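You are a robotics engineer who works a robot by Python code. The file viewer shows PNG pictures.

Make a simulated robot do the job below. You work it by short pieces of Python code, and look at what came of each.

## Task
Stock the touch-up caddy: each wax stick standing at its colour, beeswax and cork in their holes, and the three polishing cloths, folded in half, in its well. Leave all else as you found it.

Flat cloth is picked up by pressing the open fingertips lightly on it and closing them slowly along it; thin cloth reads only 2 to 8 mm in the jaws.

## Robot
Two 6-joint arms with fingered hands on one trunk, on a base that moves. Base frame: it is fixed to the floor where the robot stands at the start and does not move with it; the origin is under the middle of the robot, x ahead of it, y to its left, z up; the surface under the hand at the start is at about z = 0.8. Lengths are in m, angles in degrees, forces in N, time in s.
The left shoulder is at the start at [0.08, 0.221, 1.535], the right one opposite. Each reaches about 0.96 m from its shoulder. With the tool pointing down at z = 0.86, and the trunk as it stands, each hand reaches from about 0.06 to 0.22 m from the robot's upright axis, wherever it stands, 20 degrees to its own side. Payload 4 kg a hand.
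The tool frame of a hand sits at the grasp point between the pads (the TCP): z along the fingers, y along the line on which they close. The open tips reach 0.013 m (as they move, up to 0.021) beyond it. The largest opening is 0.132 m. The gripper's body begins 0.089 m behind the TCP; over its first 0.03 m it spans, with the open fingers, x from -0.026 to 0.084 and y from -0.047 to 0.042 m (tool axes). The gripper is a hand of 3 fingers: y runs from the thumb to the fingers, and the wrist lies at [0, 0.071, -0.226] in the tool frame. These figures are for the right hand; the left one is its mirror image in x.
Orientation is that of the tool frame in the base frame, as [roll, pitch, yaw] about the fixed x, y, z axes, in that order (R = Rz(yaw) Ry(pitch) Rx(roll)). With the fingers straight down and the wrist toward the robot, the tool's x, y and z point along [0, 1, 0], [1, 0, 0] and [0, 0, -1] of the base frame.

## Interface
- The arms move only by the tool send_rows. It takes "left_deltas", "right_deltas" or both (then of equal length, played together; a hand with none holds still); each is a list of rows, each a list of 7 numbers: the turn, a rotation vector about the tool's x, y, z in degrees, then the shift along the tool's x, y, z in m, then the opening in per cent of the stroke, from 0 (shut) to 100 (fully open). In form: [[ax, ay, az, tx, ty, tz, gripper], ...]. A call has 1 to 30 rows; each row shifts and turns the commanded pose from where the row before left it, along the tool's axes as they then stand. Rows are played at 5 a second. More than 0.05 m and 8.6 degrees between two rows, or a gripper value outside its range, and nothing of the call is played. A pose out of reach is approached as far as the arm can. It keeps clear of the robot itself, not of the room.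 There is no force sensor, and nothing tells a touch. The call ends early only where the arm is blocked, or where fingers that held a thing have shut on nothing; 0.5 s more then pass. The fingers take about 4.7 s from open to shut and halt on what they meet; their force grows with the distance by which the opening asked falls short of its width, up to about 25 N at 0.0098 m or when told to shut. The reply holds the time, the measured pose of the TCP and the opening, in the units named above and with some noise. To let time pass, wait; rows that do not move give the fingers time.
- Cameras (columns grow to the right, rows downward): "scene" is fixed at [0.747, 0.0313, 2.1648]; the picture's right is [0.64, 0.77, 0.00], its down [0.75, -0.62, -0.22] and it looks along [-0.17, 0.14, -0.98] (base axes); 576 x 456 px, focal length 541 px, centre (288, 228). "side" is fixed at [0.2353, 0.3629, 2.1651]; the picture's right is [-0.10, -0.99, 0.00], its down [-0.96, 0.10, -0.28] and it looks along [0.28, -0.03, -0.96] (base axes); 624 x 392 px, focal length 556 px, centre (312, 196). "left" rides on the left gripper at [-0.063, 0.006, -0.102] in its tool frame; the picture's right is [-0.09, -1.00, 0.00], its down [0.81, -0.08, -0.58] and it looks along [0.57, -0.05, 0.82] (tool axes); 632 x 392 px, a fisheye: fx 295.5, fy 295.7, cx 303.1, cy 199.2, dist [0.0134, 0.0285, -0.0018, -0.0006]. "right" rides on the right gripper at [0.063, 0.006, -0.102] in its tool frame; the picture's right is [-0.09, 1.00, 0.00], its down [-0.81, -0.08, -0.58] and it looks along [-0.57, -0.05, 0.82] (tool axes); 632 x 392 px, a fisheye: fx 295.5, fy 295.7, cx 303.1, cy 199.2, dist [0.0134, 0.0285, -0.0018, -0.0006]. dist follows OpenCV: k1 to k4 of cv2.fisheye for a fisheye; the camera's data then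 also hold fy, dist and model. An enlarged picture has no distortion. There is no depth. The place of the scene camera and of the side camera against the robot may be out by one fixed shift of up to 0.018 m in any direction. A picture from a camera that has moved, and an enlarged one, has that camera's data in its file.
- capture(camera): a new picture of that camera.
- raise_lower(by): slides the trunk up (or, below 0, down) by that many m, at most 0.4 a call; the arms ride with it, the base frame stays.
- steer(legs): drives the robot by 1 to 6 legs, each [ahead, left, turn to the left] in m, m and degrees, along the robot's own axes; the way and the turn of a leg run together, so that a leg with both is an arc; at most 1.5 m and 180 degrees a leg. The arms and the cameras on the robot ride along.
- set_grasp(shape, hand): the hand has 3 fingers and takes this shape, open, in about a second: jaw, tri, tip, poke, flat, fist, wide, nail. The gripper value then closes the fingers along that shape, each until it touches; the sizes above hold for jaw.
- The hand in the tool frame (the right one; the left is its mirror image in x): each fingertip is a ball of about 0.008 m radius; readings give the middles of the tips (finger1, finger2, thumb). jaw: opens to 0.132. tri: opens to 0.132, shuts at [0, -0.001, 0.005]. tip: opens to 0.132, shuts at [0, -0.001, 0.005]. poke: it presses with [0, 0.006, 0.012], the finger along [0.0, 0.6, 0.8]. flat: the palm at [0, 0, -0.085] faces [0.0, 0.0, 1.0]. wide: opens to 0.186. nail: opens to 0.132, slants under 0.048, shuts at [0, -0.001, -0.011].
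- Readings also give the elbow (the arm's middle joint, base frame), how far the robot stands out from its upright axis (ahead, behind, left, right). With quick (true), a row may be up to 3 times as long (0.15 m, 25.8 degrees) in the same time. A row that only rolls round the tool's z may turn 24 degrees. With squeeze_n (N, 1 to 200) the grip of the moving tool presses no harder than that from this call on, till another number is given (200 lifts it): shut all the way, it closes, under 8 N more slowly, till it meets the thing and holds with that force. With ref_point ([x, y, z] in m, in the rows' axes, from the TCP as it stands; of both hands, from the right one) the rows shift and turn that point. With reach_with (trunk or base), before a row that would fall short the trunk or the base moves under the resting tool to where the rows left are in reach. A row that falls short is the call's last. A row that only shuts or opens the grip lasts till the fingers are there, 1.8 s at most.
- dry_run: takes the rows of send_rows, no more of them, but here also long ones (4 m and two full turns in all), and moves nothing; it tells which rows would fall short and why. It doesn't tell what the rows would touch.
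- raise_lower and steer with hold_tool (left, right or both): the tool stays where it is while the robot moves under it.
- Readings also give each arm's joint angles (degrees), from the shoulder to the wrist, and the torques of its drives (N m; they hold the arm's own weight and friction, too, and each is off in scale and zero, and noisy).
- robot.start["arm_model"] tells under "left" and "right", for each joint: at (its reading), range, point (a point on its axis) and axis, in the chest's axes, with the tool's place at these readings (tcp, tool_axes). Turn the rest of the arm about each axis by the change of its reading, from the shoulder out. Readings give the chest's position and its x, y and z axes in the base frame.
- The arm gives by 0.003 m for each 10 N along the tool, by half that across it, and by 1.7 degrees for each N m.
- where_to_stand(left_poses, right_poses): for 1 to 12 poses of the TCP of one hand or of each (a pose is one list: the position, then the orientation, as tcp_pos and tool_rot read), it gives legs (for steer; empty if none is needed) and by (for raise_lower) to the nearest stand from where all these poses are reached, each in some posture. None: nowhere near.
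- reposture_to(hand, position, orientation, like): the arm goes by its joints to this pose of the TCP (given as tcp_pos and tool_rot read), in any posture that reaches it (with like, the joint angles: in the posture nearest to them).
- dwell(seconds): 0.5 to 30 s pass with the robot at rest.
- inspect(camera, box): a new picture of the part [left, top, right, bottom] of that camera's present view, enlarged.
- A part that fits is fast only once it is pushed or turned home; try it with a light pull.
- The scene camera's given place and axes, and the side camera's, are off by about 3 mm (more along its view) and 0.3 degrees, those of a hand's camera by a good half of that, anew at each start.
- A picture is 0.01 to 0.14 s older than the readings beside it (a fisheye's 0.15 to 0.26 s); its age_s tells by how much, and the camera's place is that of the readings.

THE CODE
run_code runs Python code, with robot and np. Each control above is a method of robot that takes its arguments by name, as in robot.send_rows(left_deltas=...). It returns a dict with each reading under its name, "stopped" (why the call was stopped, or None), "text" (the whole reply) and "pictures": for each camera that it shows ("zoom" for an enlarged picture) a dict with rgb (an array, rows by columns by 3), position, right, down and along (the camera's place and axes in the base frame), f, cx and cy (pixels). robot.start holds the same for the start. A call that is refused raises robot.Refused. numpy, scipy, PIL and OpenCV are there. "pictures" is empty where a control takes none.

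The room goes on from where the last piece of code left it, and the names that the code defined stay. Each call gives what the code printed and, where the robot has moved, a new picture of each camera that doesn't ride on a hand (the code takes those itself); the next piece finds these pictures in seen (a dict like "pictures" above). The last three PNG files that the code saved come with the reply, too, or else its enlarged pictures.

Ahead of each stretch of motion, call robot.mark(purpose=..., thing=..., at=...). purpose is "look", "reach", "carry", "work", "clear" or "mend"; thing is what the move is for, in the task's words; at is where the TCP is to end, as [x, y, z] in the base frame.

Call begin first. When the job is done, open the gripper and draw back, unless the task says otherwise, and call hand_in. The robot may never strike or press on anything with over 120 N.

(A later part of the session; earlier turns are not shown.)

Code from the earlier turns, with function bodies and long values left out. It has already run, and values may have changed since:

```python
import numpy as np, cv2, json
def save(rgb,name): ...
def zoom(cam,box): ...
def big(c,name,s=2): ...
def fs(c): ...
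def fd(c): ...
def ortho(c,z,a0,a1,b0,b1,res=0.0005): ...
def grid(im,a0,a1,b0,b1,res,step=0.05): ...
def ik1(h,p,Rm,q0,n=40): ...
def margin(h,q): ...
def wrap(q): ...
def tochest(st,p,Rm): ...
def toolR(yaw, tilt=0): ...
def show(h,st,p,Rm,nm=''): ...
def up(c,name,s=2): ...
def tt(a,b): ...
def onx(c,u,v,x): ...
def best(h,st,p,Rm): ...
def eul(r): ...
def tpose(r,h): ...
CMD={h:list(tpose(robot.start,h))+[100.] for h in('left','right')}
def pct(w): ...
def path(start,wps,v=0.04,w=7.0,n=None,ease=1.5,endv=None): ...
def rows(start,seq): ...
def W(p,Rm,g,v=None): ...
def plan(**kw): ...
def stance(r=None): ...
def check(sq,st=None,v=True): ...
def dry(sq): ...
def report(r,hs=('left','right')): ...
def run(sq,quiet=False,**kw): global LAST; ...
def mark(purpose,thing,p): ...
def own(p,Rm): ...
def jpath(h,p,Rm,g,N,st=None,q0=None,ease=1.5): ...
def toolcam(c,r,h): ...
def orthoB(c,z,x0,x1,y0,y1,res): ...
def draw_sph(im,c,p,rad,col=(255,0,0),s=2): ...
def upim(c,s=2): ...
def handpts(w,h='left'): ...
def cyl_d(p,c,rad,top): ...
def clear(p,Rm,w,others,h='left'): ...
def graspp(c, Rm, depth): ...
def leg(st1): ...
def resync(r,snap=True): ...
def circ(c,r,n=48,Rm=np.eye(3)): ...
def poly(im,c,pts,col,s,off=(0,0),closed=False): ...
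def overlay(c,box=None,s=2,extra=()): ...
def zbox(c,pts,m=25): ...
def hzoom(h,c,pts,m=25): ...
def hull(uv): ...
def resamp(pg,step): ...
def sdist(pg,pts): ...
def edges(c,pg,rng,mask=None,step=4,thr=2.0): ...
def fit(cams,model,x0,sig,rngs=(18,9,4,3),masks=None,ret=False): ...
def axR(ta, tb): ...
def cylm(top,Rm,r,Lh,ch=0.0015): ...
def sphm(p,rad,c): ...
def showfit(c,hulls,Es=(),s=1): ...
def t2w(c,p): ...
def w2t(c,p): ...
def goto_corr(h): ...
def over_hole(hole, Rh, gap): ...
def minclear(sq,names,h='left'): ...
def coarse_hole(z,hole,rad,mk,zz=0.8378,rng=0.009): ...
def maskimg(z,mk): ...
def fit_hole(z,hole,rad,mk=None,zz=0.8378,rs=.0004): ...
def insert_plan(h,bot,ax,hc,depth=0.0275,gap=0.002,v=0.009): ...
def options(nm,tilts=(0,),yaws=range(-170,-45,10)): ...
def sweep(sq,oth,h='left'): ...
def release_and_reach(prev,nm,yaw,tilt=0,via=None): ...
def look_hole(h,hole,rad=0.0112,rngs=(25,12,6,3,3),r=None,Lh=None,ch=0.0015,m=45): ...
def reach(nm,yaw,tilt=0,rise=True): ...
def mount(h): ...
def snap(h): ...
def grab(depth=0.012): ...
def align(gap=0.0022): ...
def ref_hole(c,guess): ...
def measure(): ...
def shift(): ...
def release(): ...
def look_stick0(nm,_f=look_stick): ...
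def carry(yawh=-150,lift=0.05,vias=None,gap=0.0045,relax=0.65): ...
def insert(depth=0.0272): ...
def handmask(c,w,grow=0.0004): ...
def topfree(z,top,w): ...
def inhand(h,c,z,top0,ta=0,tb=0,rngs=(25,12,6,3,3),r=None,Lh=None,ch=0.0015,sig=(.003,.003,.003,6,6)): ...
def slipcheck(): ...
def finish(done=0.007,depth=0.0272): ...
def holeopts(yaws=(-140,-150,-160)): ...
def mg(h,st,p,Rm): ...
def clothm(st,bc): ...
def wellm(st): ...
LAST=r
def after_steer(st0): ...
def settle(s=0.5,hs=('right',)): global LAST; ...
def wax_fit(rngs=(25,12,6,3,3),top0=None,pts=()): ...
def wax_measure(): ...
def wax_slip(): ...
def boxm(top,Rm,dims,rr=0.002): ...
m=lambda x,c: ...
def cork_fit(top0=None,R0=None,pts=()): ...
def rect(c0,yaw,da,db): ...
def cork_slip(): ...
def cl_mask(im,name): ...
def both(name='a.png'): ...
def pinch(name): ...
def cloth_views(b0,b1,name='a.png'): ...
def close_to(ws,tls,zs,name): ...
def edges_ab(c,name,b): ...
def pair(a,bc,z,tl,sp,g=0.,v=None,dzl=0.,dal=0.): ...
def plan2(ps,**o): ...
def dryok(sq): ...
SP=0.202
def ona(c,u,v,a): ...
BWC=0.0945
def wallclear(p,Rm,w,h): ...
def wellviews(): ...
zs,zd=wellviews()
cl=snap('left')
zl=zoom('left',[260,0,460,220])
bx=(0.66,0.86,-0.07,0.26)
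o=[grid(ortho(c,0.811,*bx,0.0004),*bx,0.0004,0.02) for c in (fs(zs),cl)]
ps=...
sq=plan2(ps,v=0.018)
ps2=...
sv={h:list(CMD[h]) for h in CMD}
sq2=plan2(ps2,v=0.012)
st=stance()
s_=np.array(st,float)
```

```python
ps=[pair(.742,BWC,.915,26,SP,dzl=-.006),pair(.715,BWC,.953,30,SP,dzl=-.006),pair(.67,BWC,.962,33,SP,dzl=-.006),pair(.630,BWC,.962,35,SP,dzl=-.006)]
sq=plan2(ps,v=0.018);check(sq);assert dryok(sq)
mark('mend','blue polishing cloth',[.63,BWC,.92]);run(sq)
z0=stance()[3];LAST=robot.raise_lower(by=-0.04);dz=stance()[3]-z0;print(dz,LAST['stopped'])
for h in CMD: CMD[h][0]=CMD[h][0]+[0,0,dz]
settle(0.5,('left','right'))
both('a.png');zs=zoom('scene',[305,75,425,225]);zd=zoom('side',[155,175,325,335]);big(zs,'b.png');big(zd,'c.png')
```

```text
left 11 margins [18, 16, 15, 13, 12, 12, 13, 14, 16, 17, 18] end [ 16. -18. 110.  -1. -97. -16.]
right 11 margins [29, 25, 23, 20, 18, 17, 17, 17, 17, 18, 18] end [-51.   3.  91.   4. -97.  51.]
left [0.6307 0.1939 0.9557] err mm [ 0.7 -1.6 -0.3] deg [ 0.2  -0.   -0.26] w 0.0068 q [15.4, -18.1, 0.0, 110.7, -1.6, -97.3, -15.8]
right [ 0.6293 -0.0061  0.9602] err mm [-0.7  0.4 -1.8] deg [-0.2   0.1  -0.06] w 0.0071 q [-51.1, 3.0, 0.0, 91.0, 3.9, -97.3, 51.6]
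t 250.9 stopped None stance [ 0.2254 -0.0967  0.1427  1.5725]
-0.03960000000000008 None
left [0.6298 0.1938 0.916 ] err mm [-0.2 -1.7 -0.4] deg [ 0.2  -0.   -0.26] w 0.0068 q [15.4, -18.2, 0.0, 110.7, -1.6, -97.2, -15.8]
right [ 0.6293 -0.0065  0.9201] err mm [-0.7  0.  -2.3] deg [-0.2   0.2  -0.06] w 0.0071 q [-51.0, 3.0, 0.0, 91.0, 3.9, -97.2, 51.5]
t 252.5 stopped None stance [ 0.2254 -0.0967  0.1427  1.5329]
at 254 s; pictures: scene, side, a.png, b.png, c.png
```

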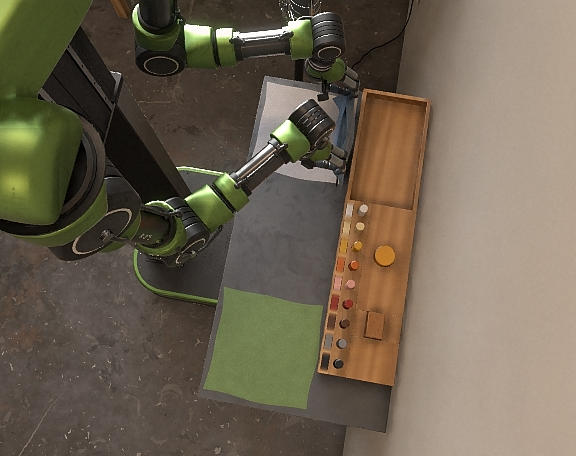

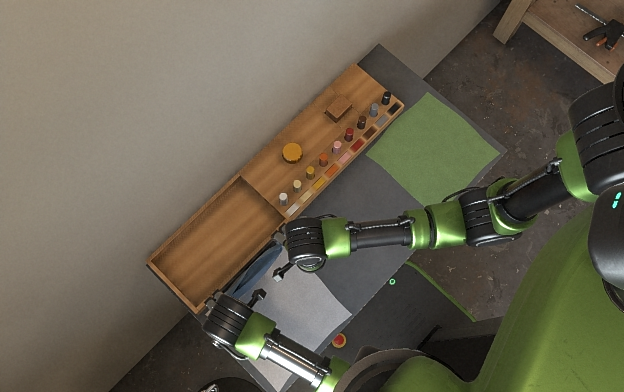

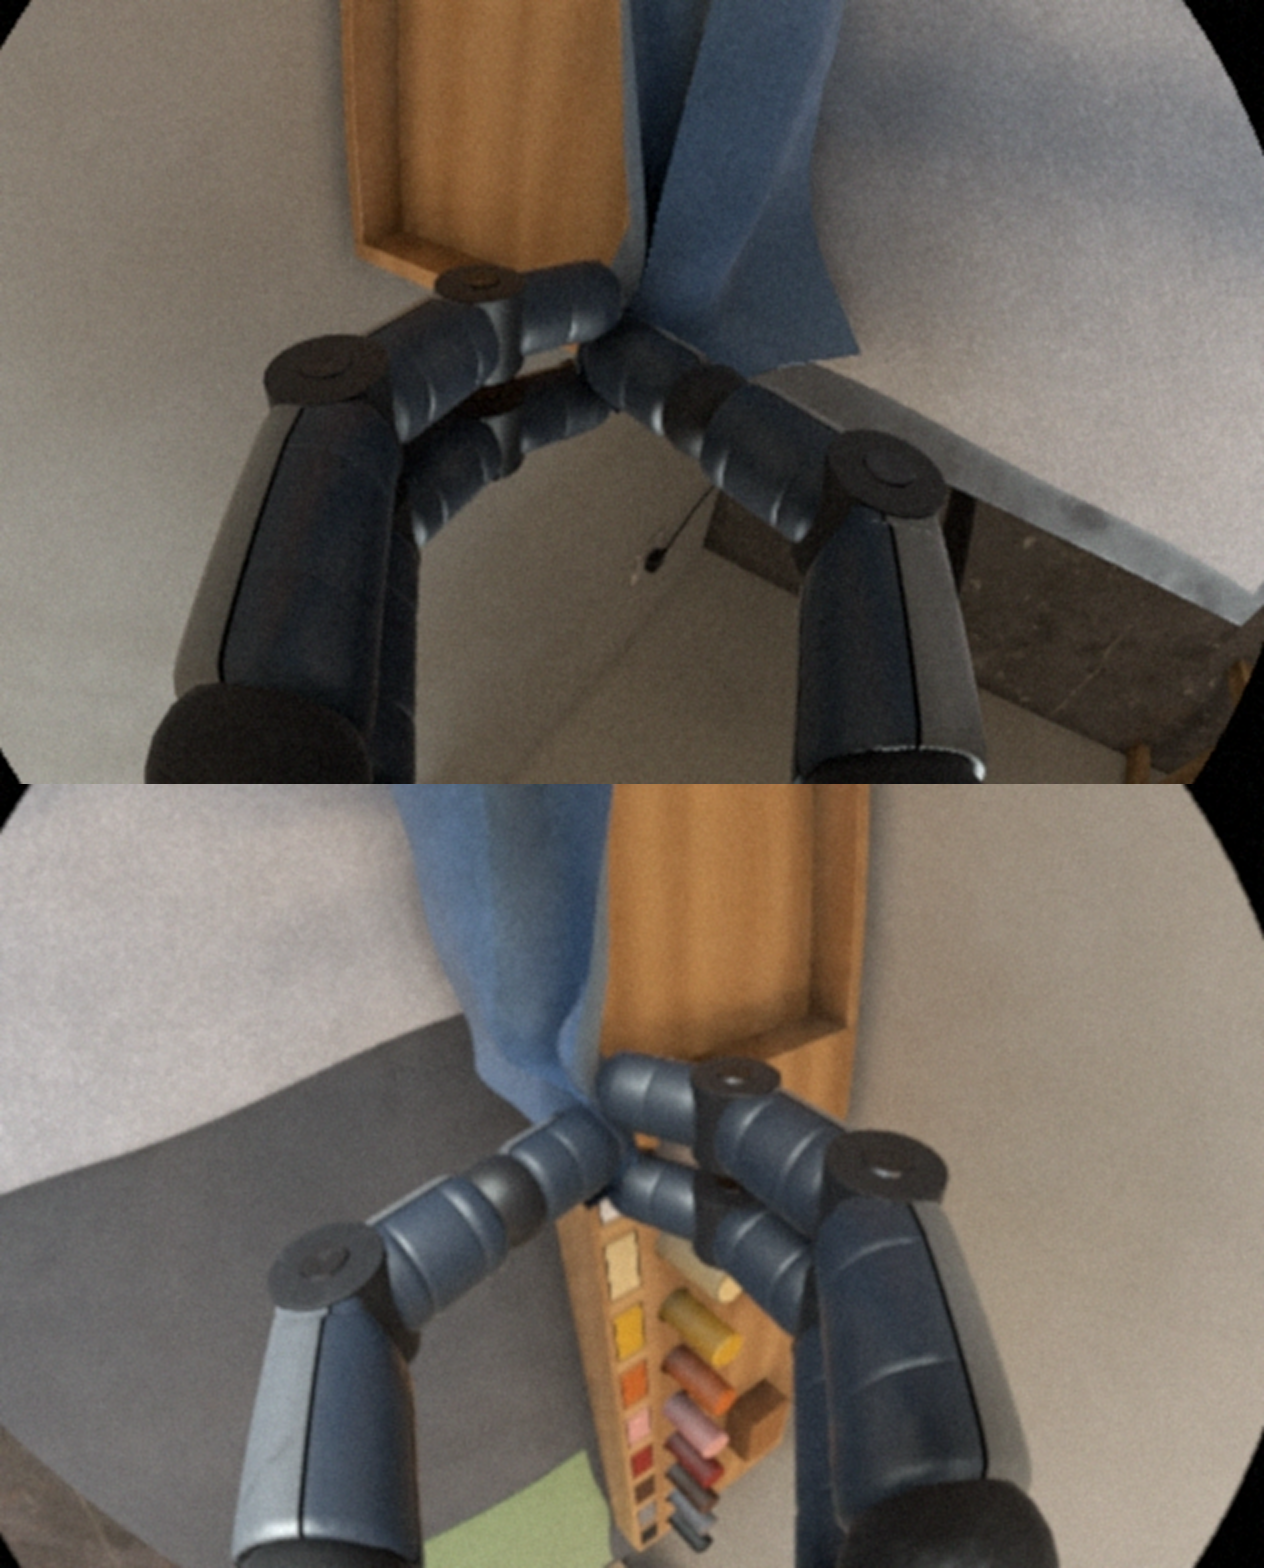

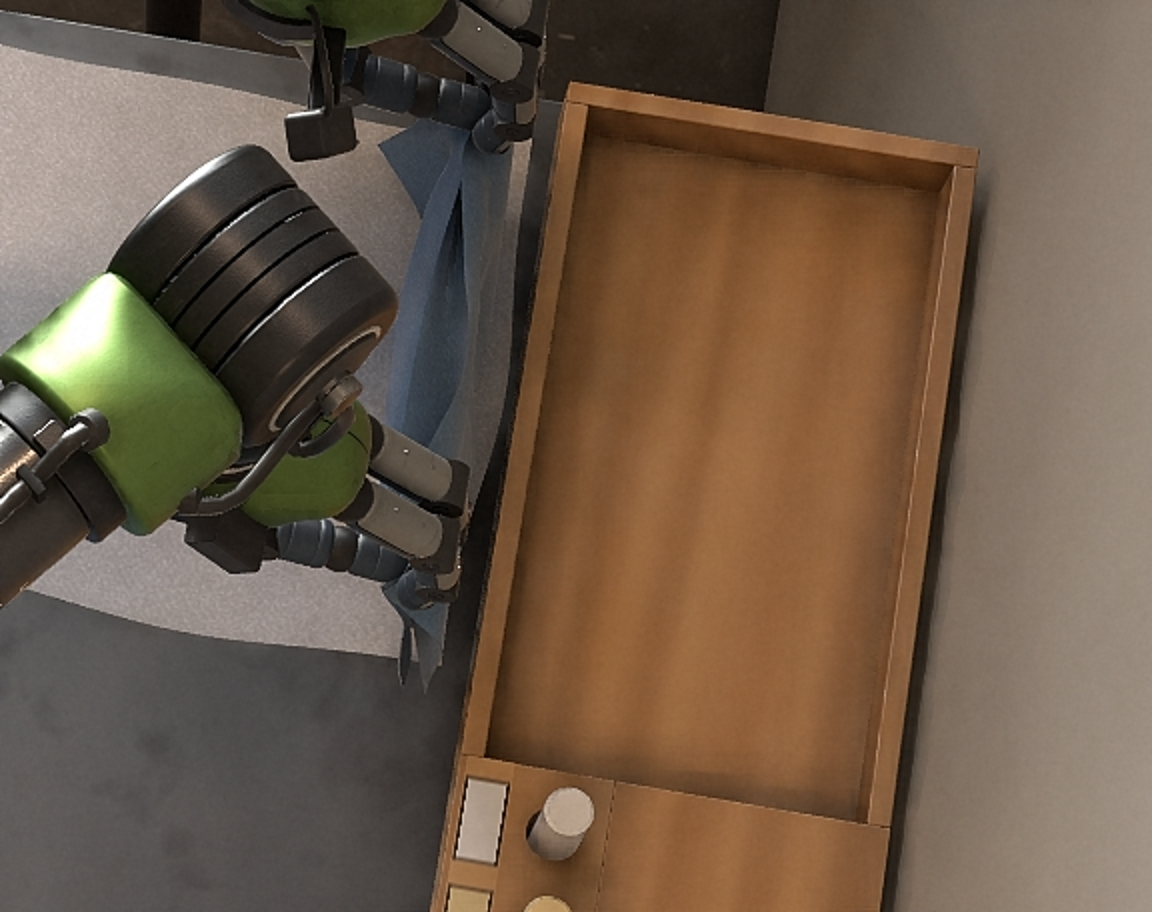

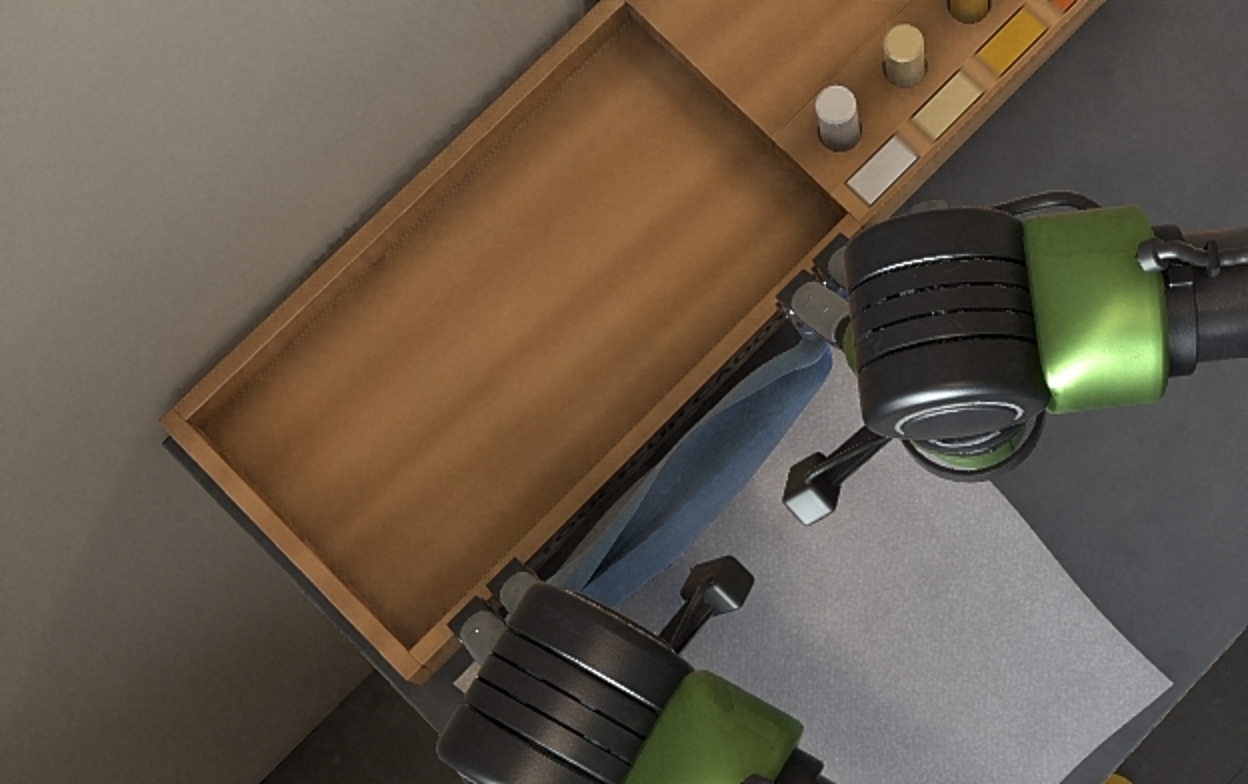

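```python
ps2=[pair(.665,BWC,.910,35,SP,dzl=-.005),pair(.71,BWC,.888,35,SP,dzl=-.003),pair(.76,BWC,.868,35,SP,dzl=-.002),pair(.809,BWC,.848,35,SP,dzl=-.002)]
sq=plan2(ps2,v=0.014);check(sq);assert dryok(sq)
print([wallclear(p,R_,0.008,'left') for p,R_,g in sq['left']])
mark('carry','blue polishing cloth',[.809,BWC,.848]);run(sq);settle(0.5,('left','right'));zs,zd=wellviews()
```

```text
left 16 margins [18, 18, 18, 19, 20, 20, 21, 22, 23, 24, 25, 26, 28, 29, 31, 31] end [  9.  12.  67.  -1. -84.  -9.]
right 16 margins [18, 19, 20, 21, 22, 24, 25, 27, 28, 30, 31, 34, 36, 39, 36, 34] end [-36.  32.  36.   3. -72.  35.]
[(70, 189), (61, 177), (53, 165), (46, 152), (40, 140), (35, 128), (31, 116), (28, 104), (25, 91), (22, 79), (23, 66), (28, 54), (36, 42), (47, 29), (54, 18), (57, 14)]
left [0.8088 0.193  0.8458] err mm [-0.2 -2.5 -0.2] deg [ 0.2  -0.   -0.26] w 0.0068 q [9.0, 10.6, 0.0, 69.1, -1.0, -84.4, -9.2]
right [ 0.8076 -0.0064  0.8453] err mm [-1.4  0.1 -2.7] deg [-0.2   0.2   0.04] w 0.0071 q [-35.9, 31.0, 0.0, 37.9, 3.0, -73.1, 35.0]
t 260.5 stopped None stance [ 0.2254 -0.0967  0.1427  1.5329]
left [0.8091 0.1932 0.8457] err mm [ 0.1 -2.3 -0.3] deg [ 0.2  -0.   -0.26] w 0.0068 q [9.0, 10.6, 0.0, 69.1, -1.0, -84.4, -9.2]
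right [ 0.8083 -0.0063  0.8452] err mm [-0.7  0.2 -2.8] deg [-0.2   0.2   0.04] w 0.0071 q [-35.9, 31.1, 0.0, 37.7, 3.0, -73.0, 35.0]
t 261.0 stopped None stance [ 0.2254 -0.0967  0.1427  1.5329]
at 263 s; pictures: scene, side, a.png, b.png, c.png
```

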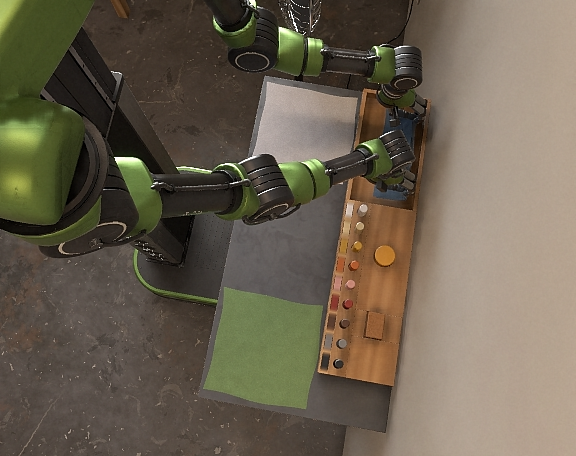

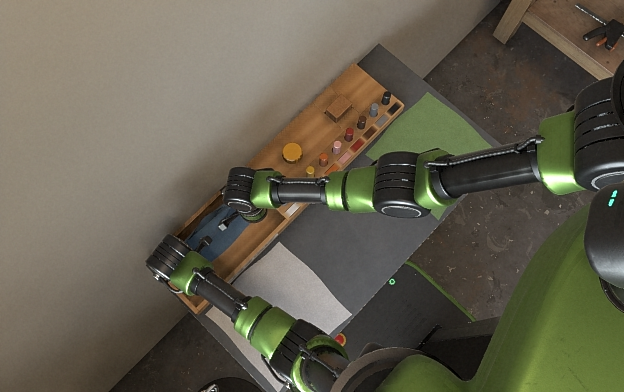

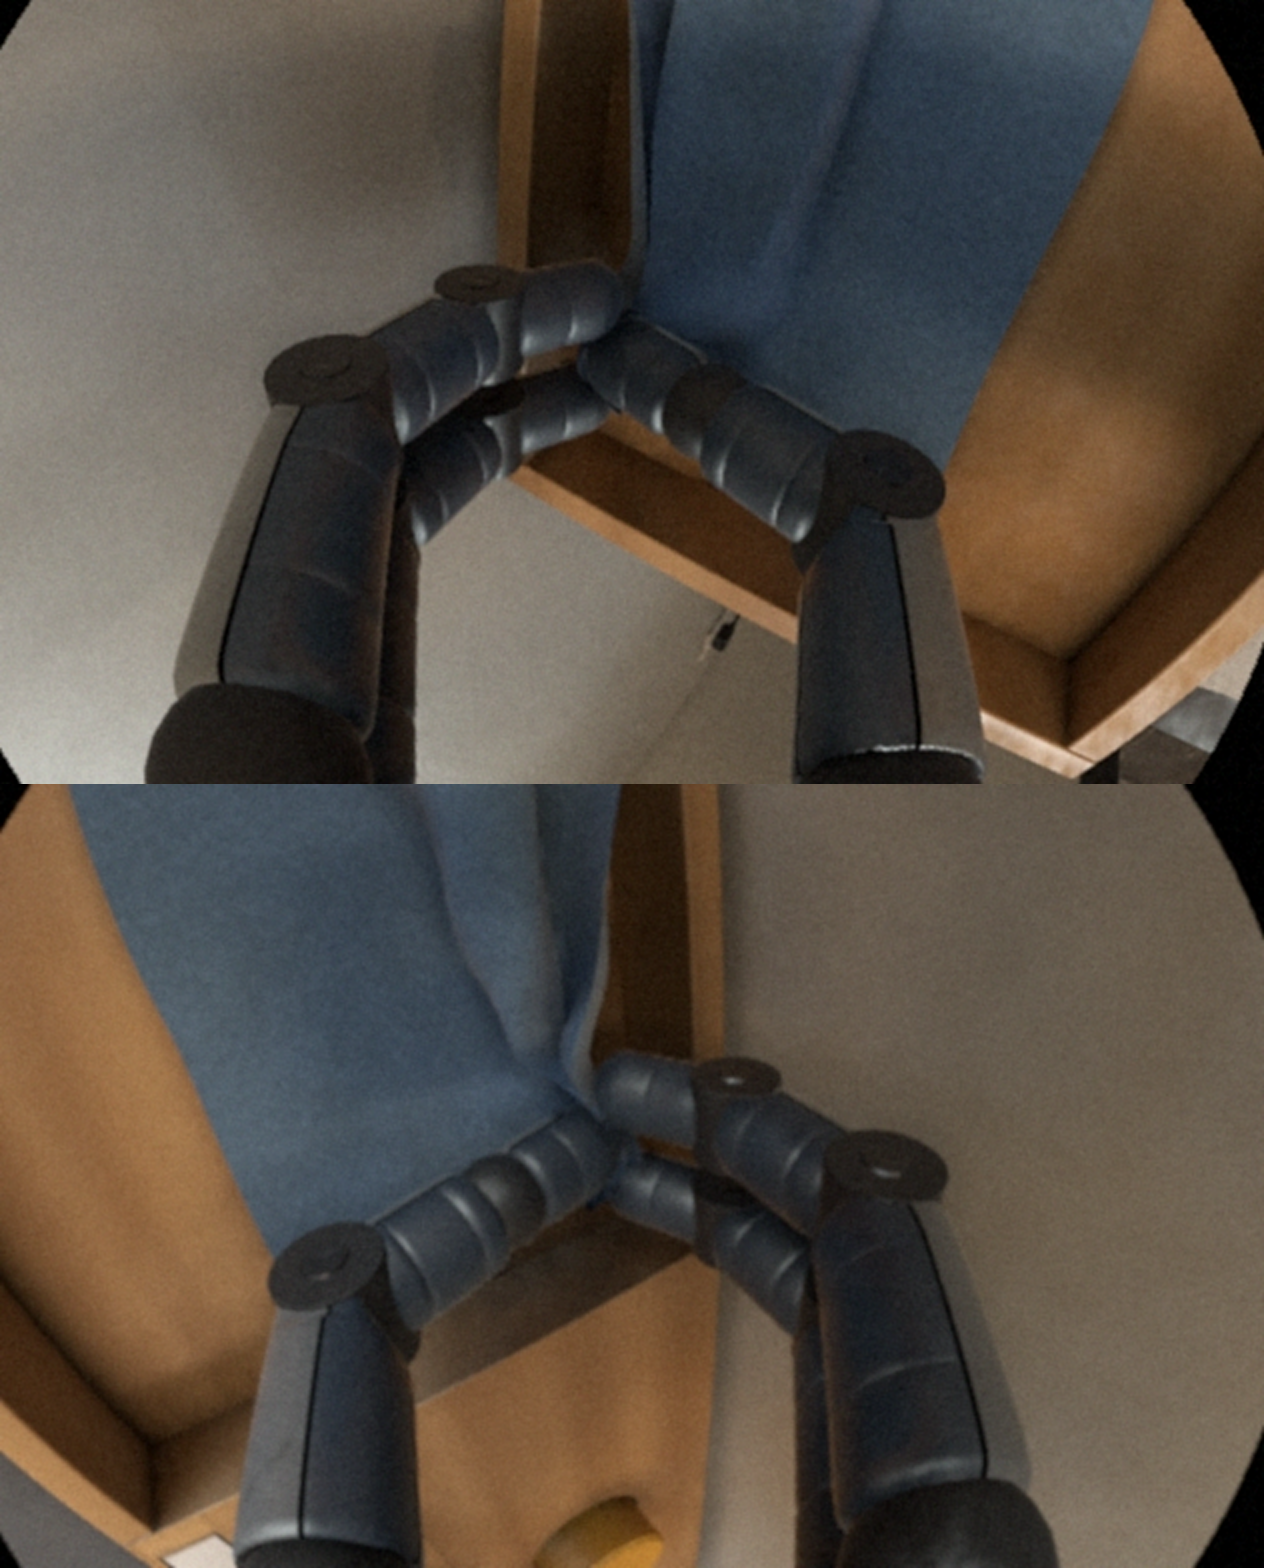

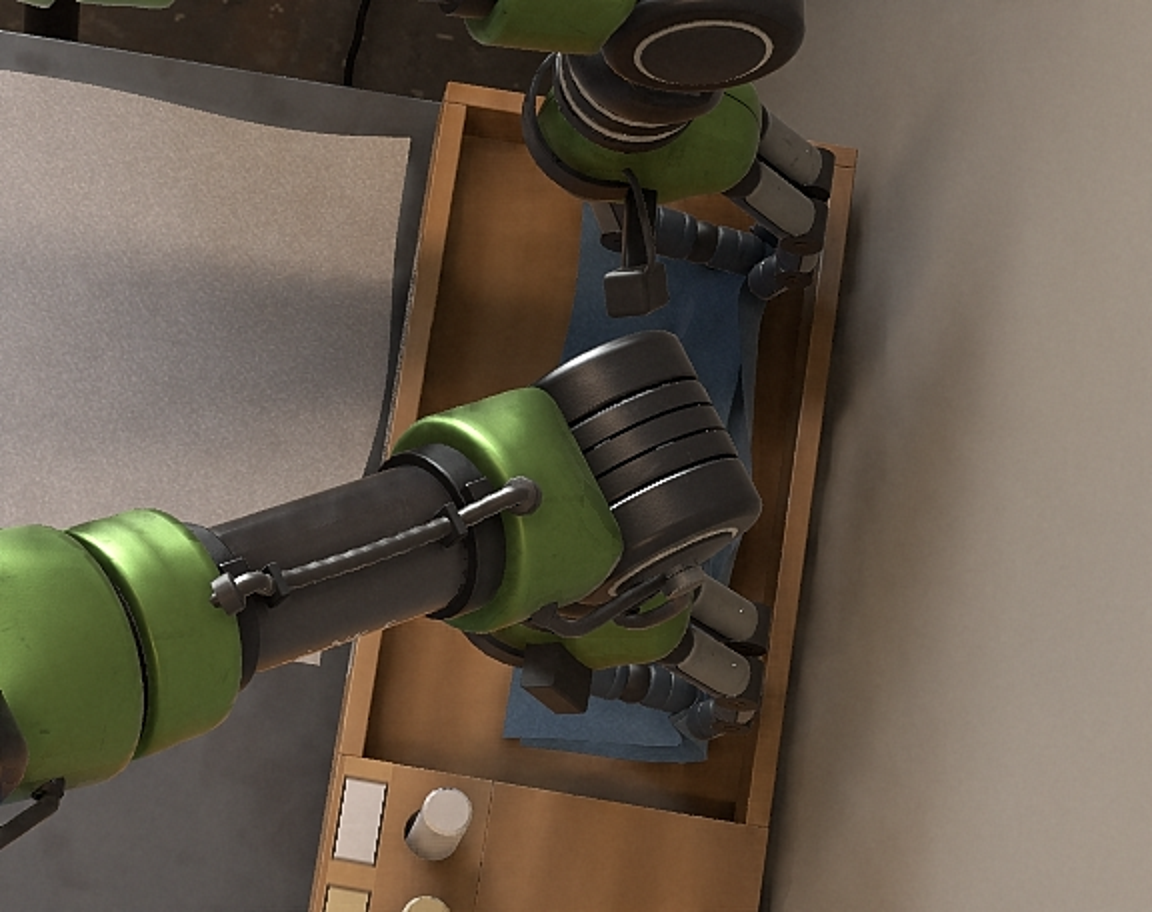

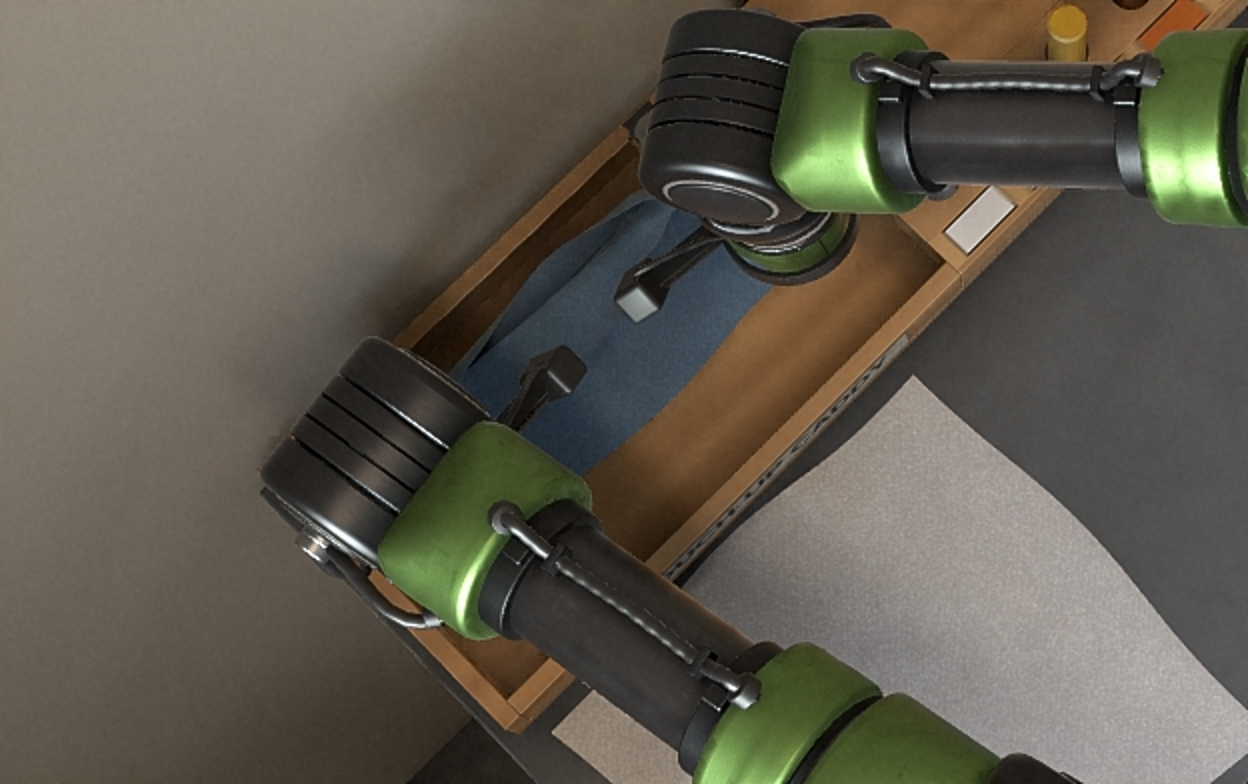

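```python
g=pct(.024)
ps=[pair(.809,BWC,.848,35,SP,g=g,dzl=-.002),pair(.809,BWC,.885,35,SP,g=g,v=.012),pair(.79,BWC,.925,33,SP,g=g,v=.025)]
sq=plan2(ps,v=0.02);check(sq);assert dryok(sq)
print([wallclear(p,R_,g_/100*.132,'left') for p,R_,g_ in sq['left']])
mark('clear','blue polishing cloth',[.79,BWC,.925]);run(sq);settle(0.5,('left','right'));zs,zd=wellviews()
```

```text
left 11 margins [31, 31, 31, 31, 31, 30, 28, 25, 22, 16, 14] end [  10.    7.   86.   -1. -101.  -10.]
right 11 margins [34, 34, 34, 34, 34, 35, 39, 35, 30, 24, 22] end [-36.  24.  64.   4. -93.  36.]
[(58, 15), (57, 14), (57, 13), (56, 12), (55, 11), (56, 11), (60, 11), (66, 11), (75, 13), (84, 24), (90, 29)]
left [0.7906 0.1937 0.9241] err mm [ 0.6 -1.8 -0.9] deg [-0.3   0.   -0.26] w 0.0224 q [9.5, 6.7, 0.0, 87.7, -1.0, -101.2, -10.0]
right [ 0.7891 -0.006   0.9221] err mm [-0.9  0.5 -2.9] deg [-0.5  -0.    0.04] w 0.0235 q [-36.8, 23.0, 0.0, 64.7, 3.8, -93.4, 36.9]
t 268.7 stopped None stance [ 0.2254 -0.0967  0.1427  1.5329]
left [0.7901 0.1935 0.9243] err mm [ 0.1 -2.  -0.7] deg [-0.3  -0.1  -0.26] w 0.0224 q [9.5, 6.7, 0.0, 87.7, -1.0, -101.2, -10.0]
right [ 0.7884 -0.0063  0.9223] err mm [-1.6  0.2 -2.7] deg [-0.5  -0.1   0.04] w 0.0235 q [-36.9, 23.0, 0.0, 64.8, 3.8, -93.4, 37.0]
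t 269.2 stopped None stance [ 0.2254 -0.0967  0.1427  1.5329]
at 269 s; pictures: scene, side, a.png, b.png, c.png
```

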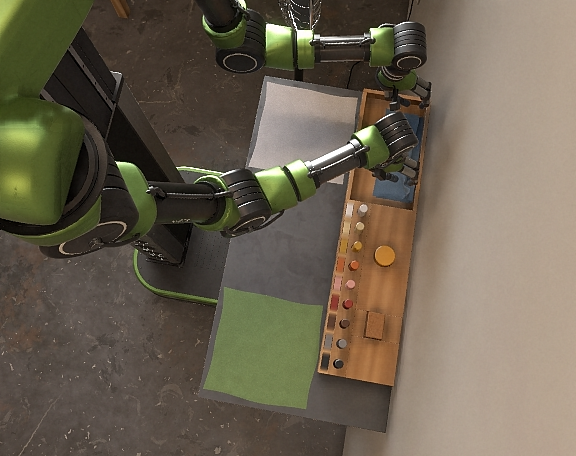

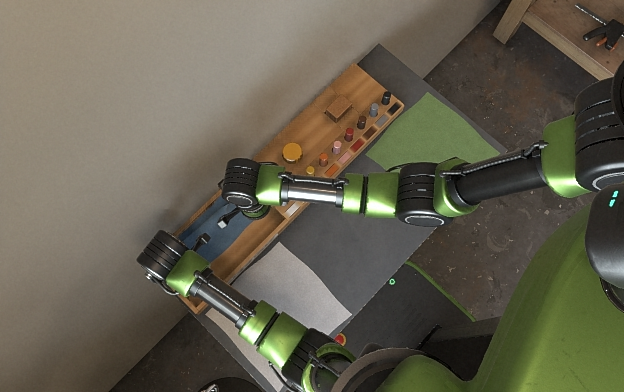

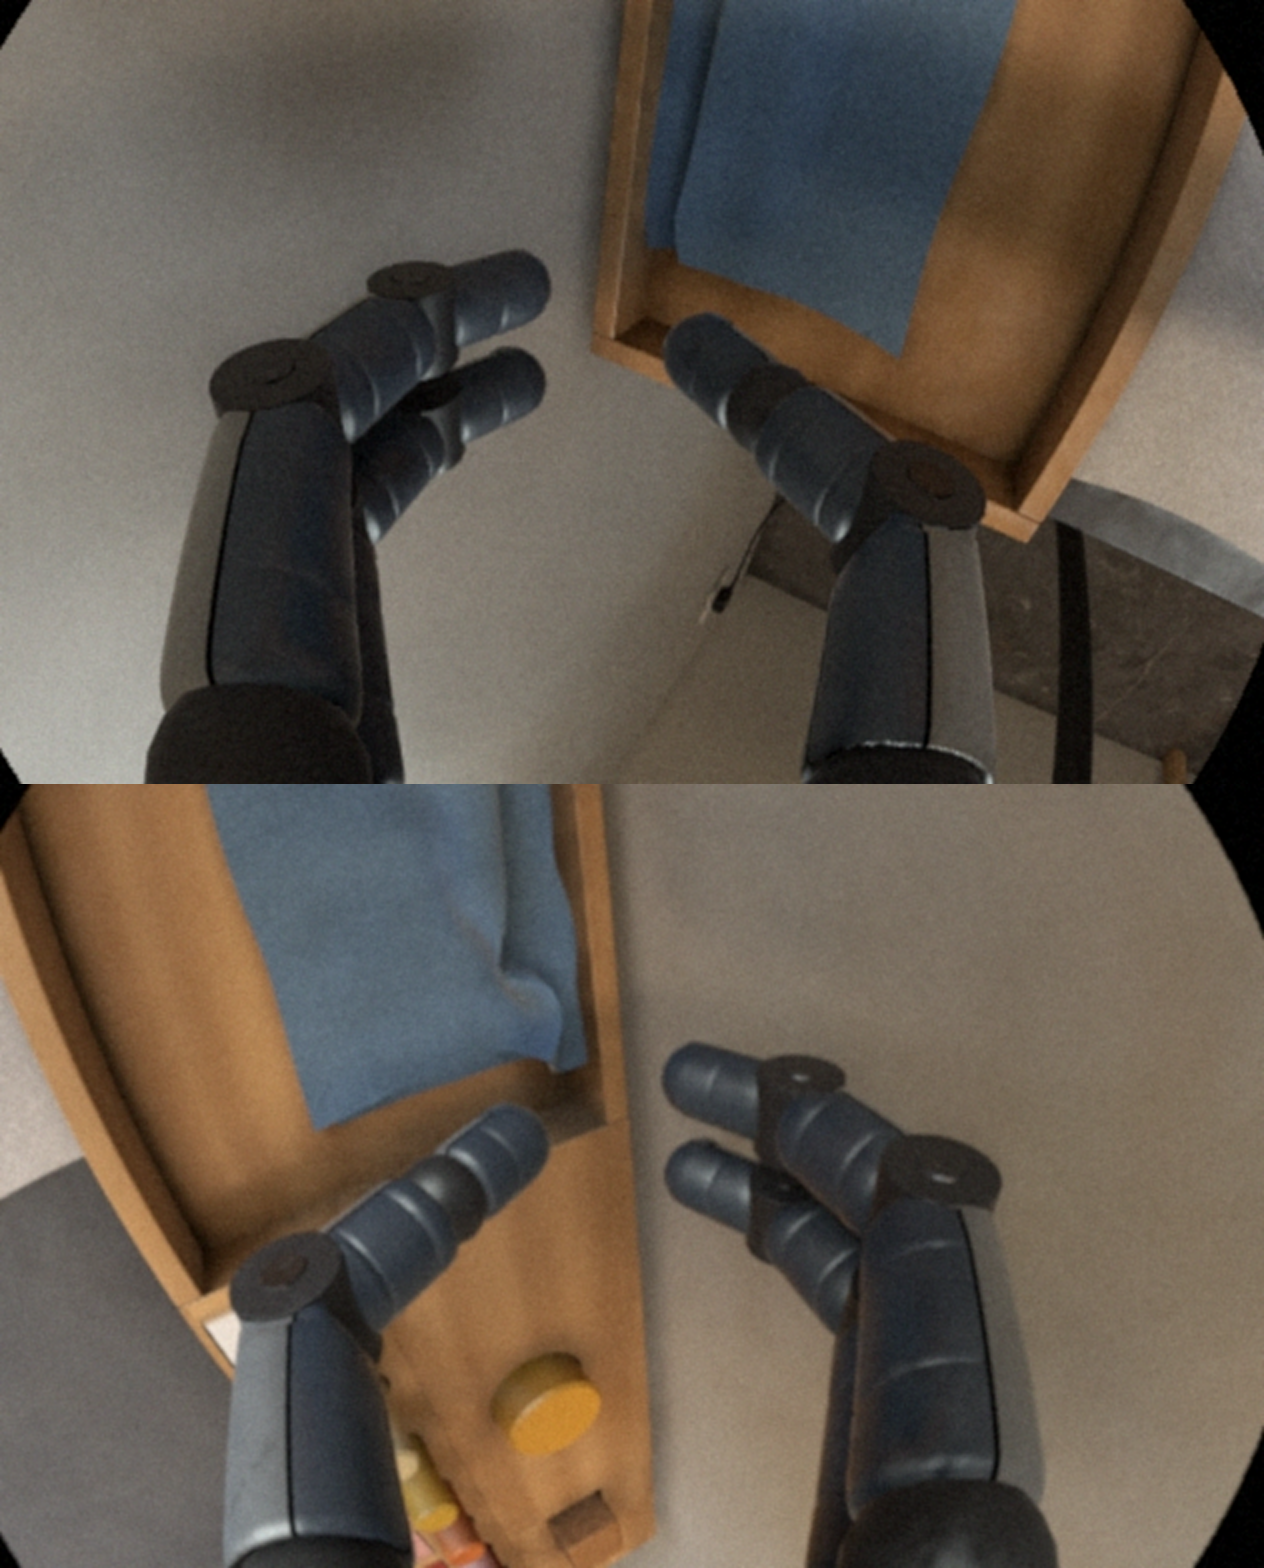

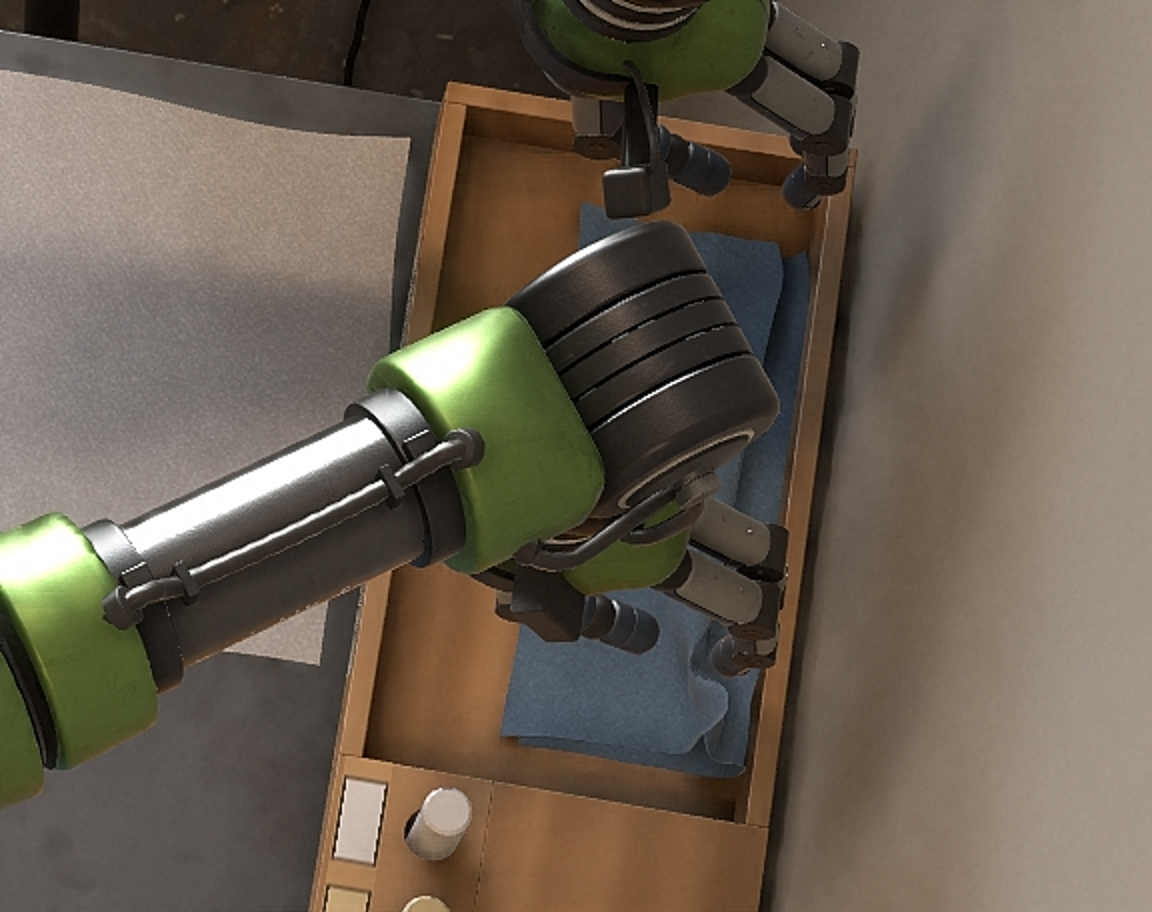

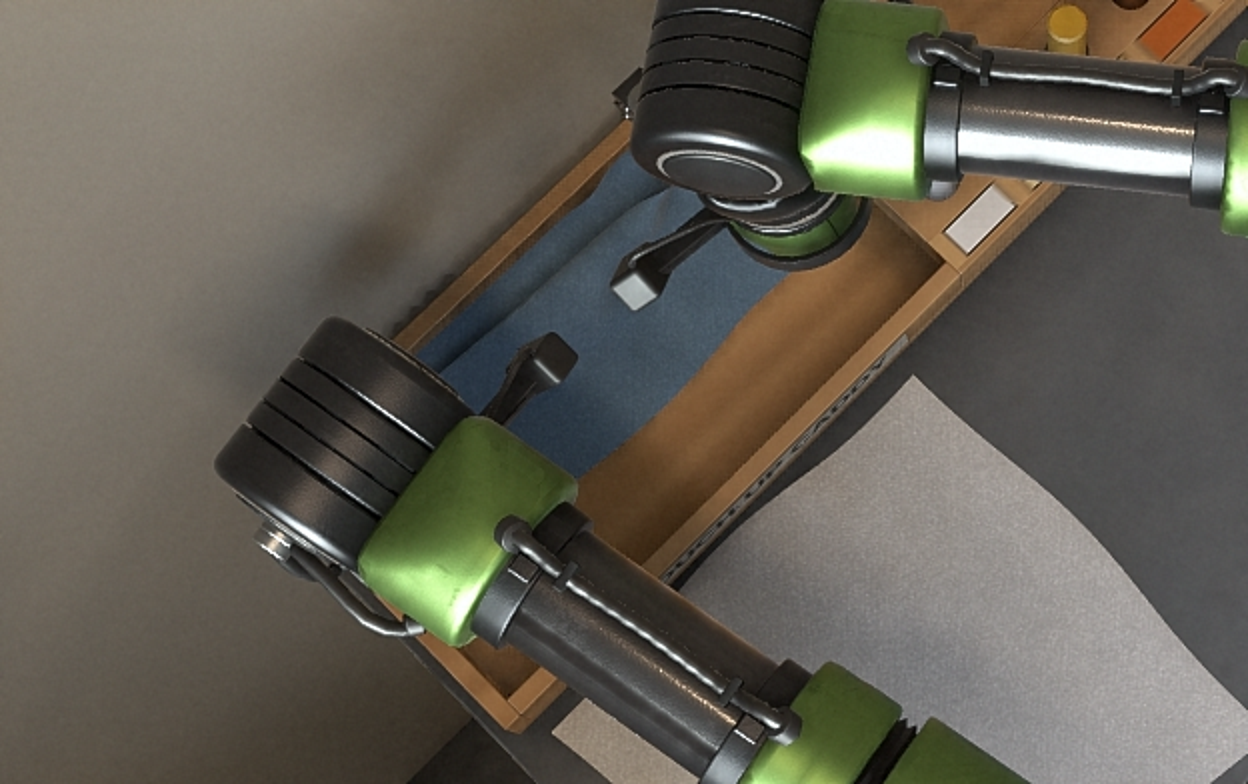

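```python
cl=snap('left');cr=snap('right')
bx=(0.66,0.86,-0.07,0.26);res=0.0004
oo=[ortho(c,0.815,*bx,res) for c in (fs(zs),fd(zd),cl,cr)]
n=oo[2].shape[1]//2
hh=np.hstack([oo[2][:,:n],oo[3][:,n:]])
save(np.vstack([grid(o,*bx,res,0.02) for o in (oo[0],oo[1],hh)]),'a.png')
m=np.zeros(oo[0].shape[:2],bool)
for o in (oo[2],oo[3]): m|=cl_mask(o,'blue')
zl=zoom('left',[290,0,530,200]);zr=zoom('right',[90,0,330,200]);big(zl,'b.png');big(zr,'c.png')
```

```text
at 269 s; pictures: a.png, b.png, c.png
```

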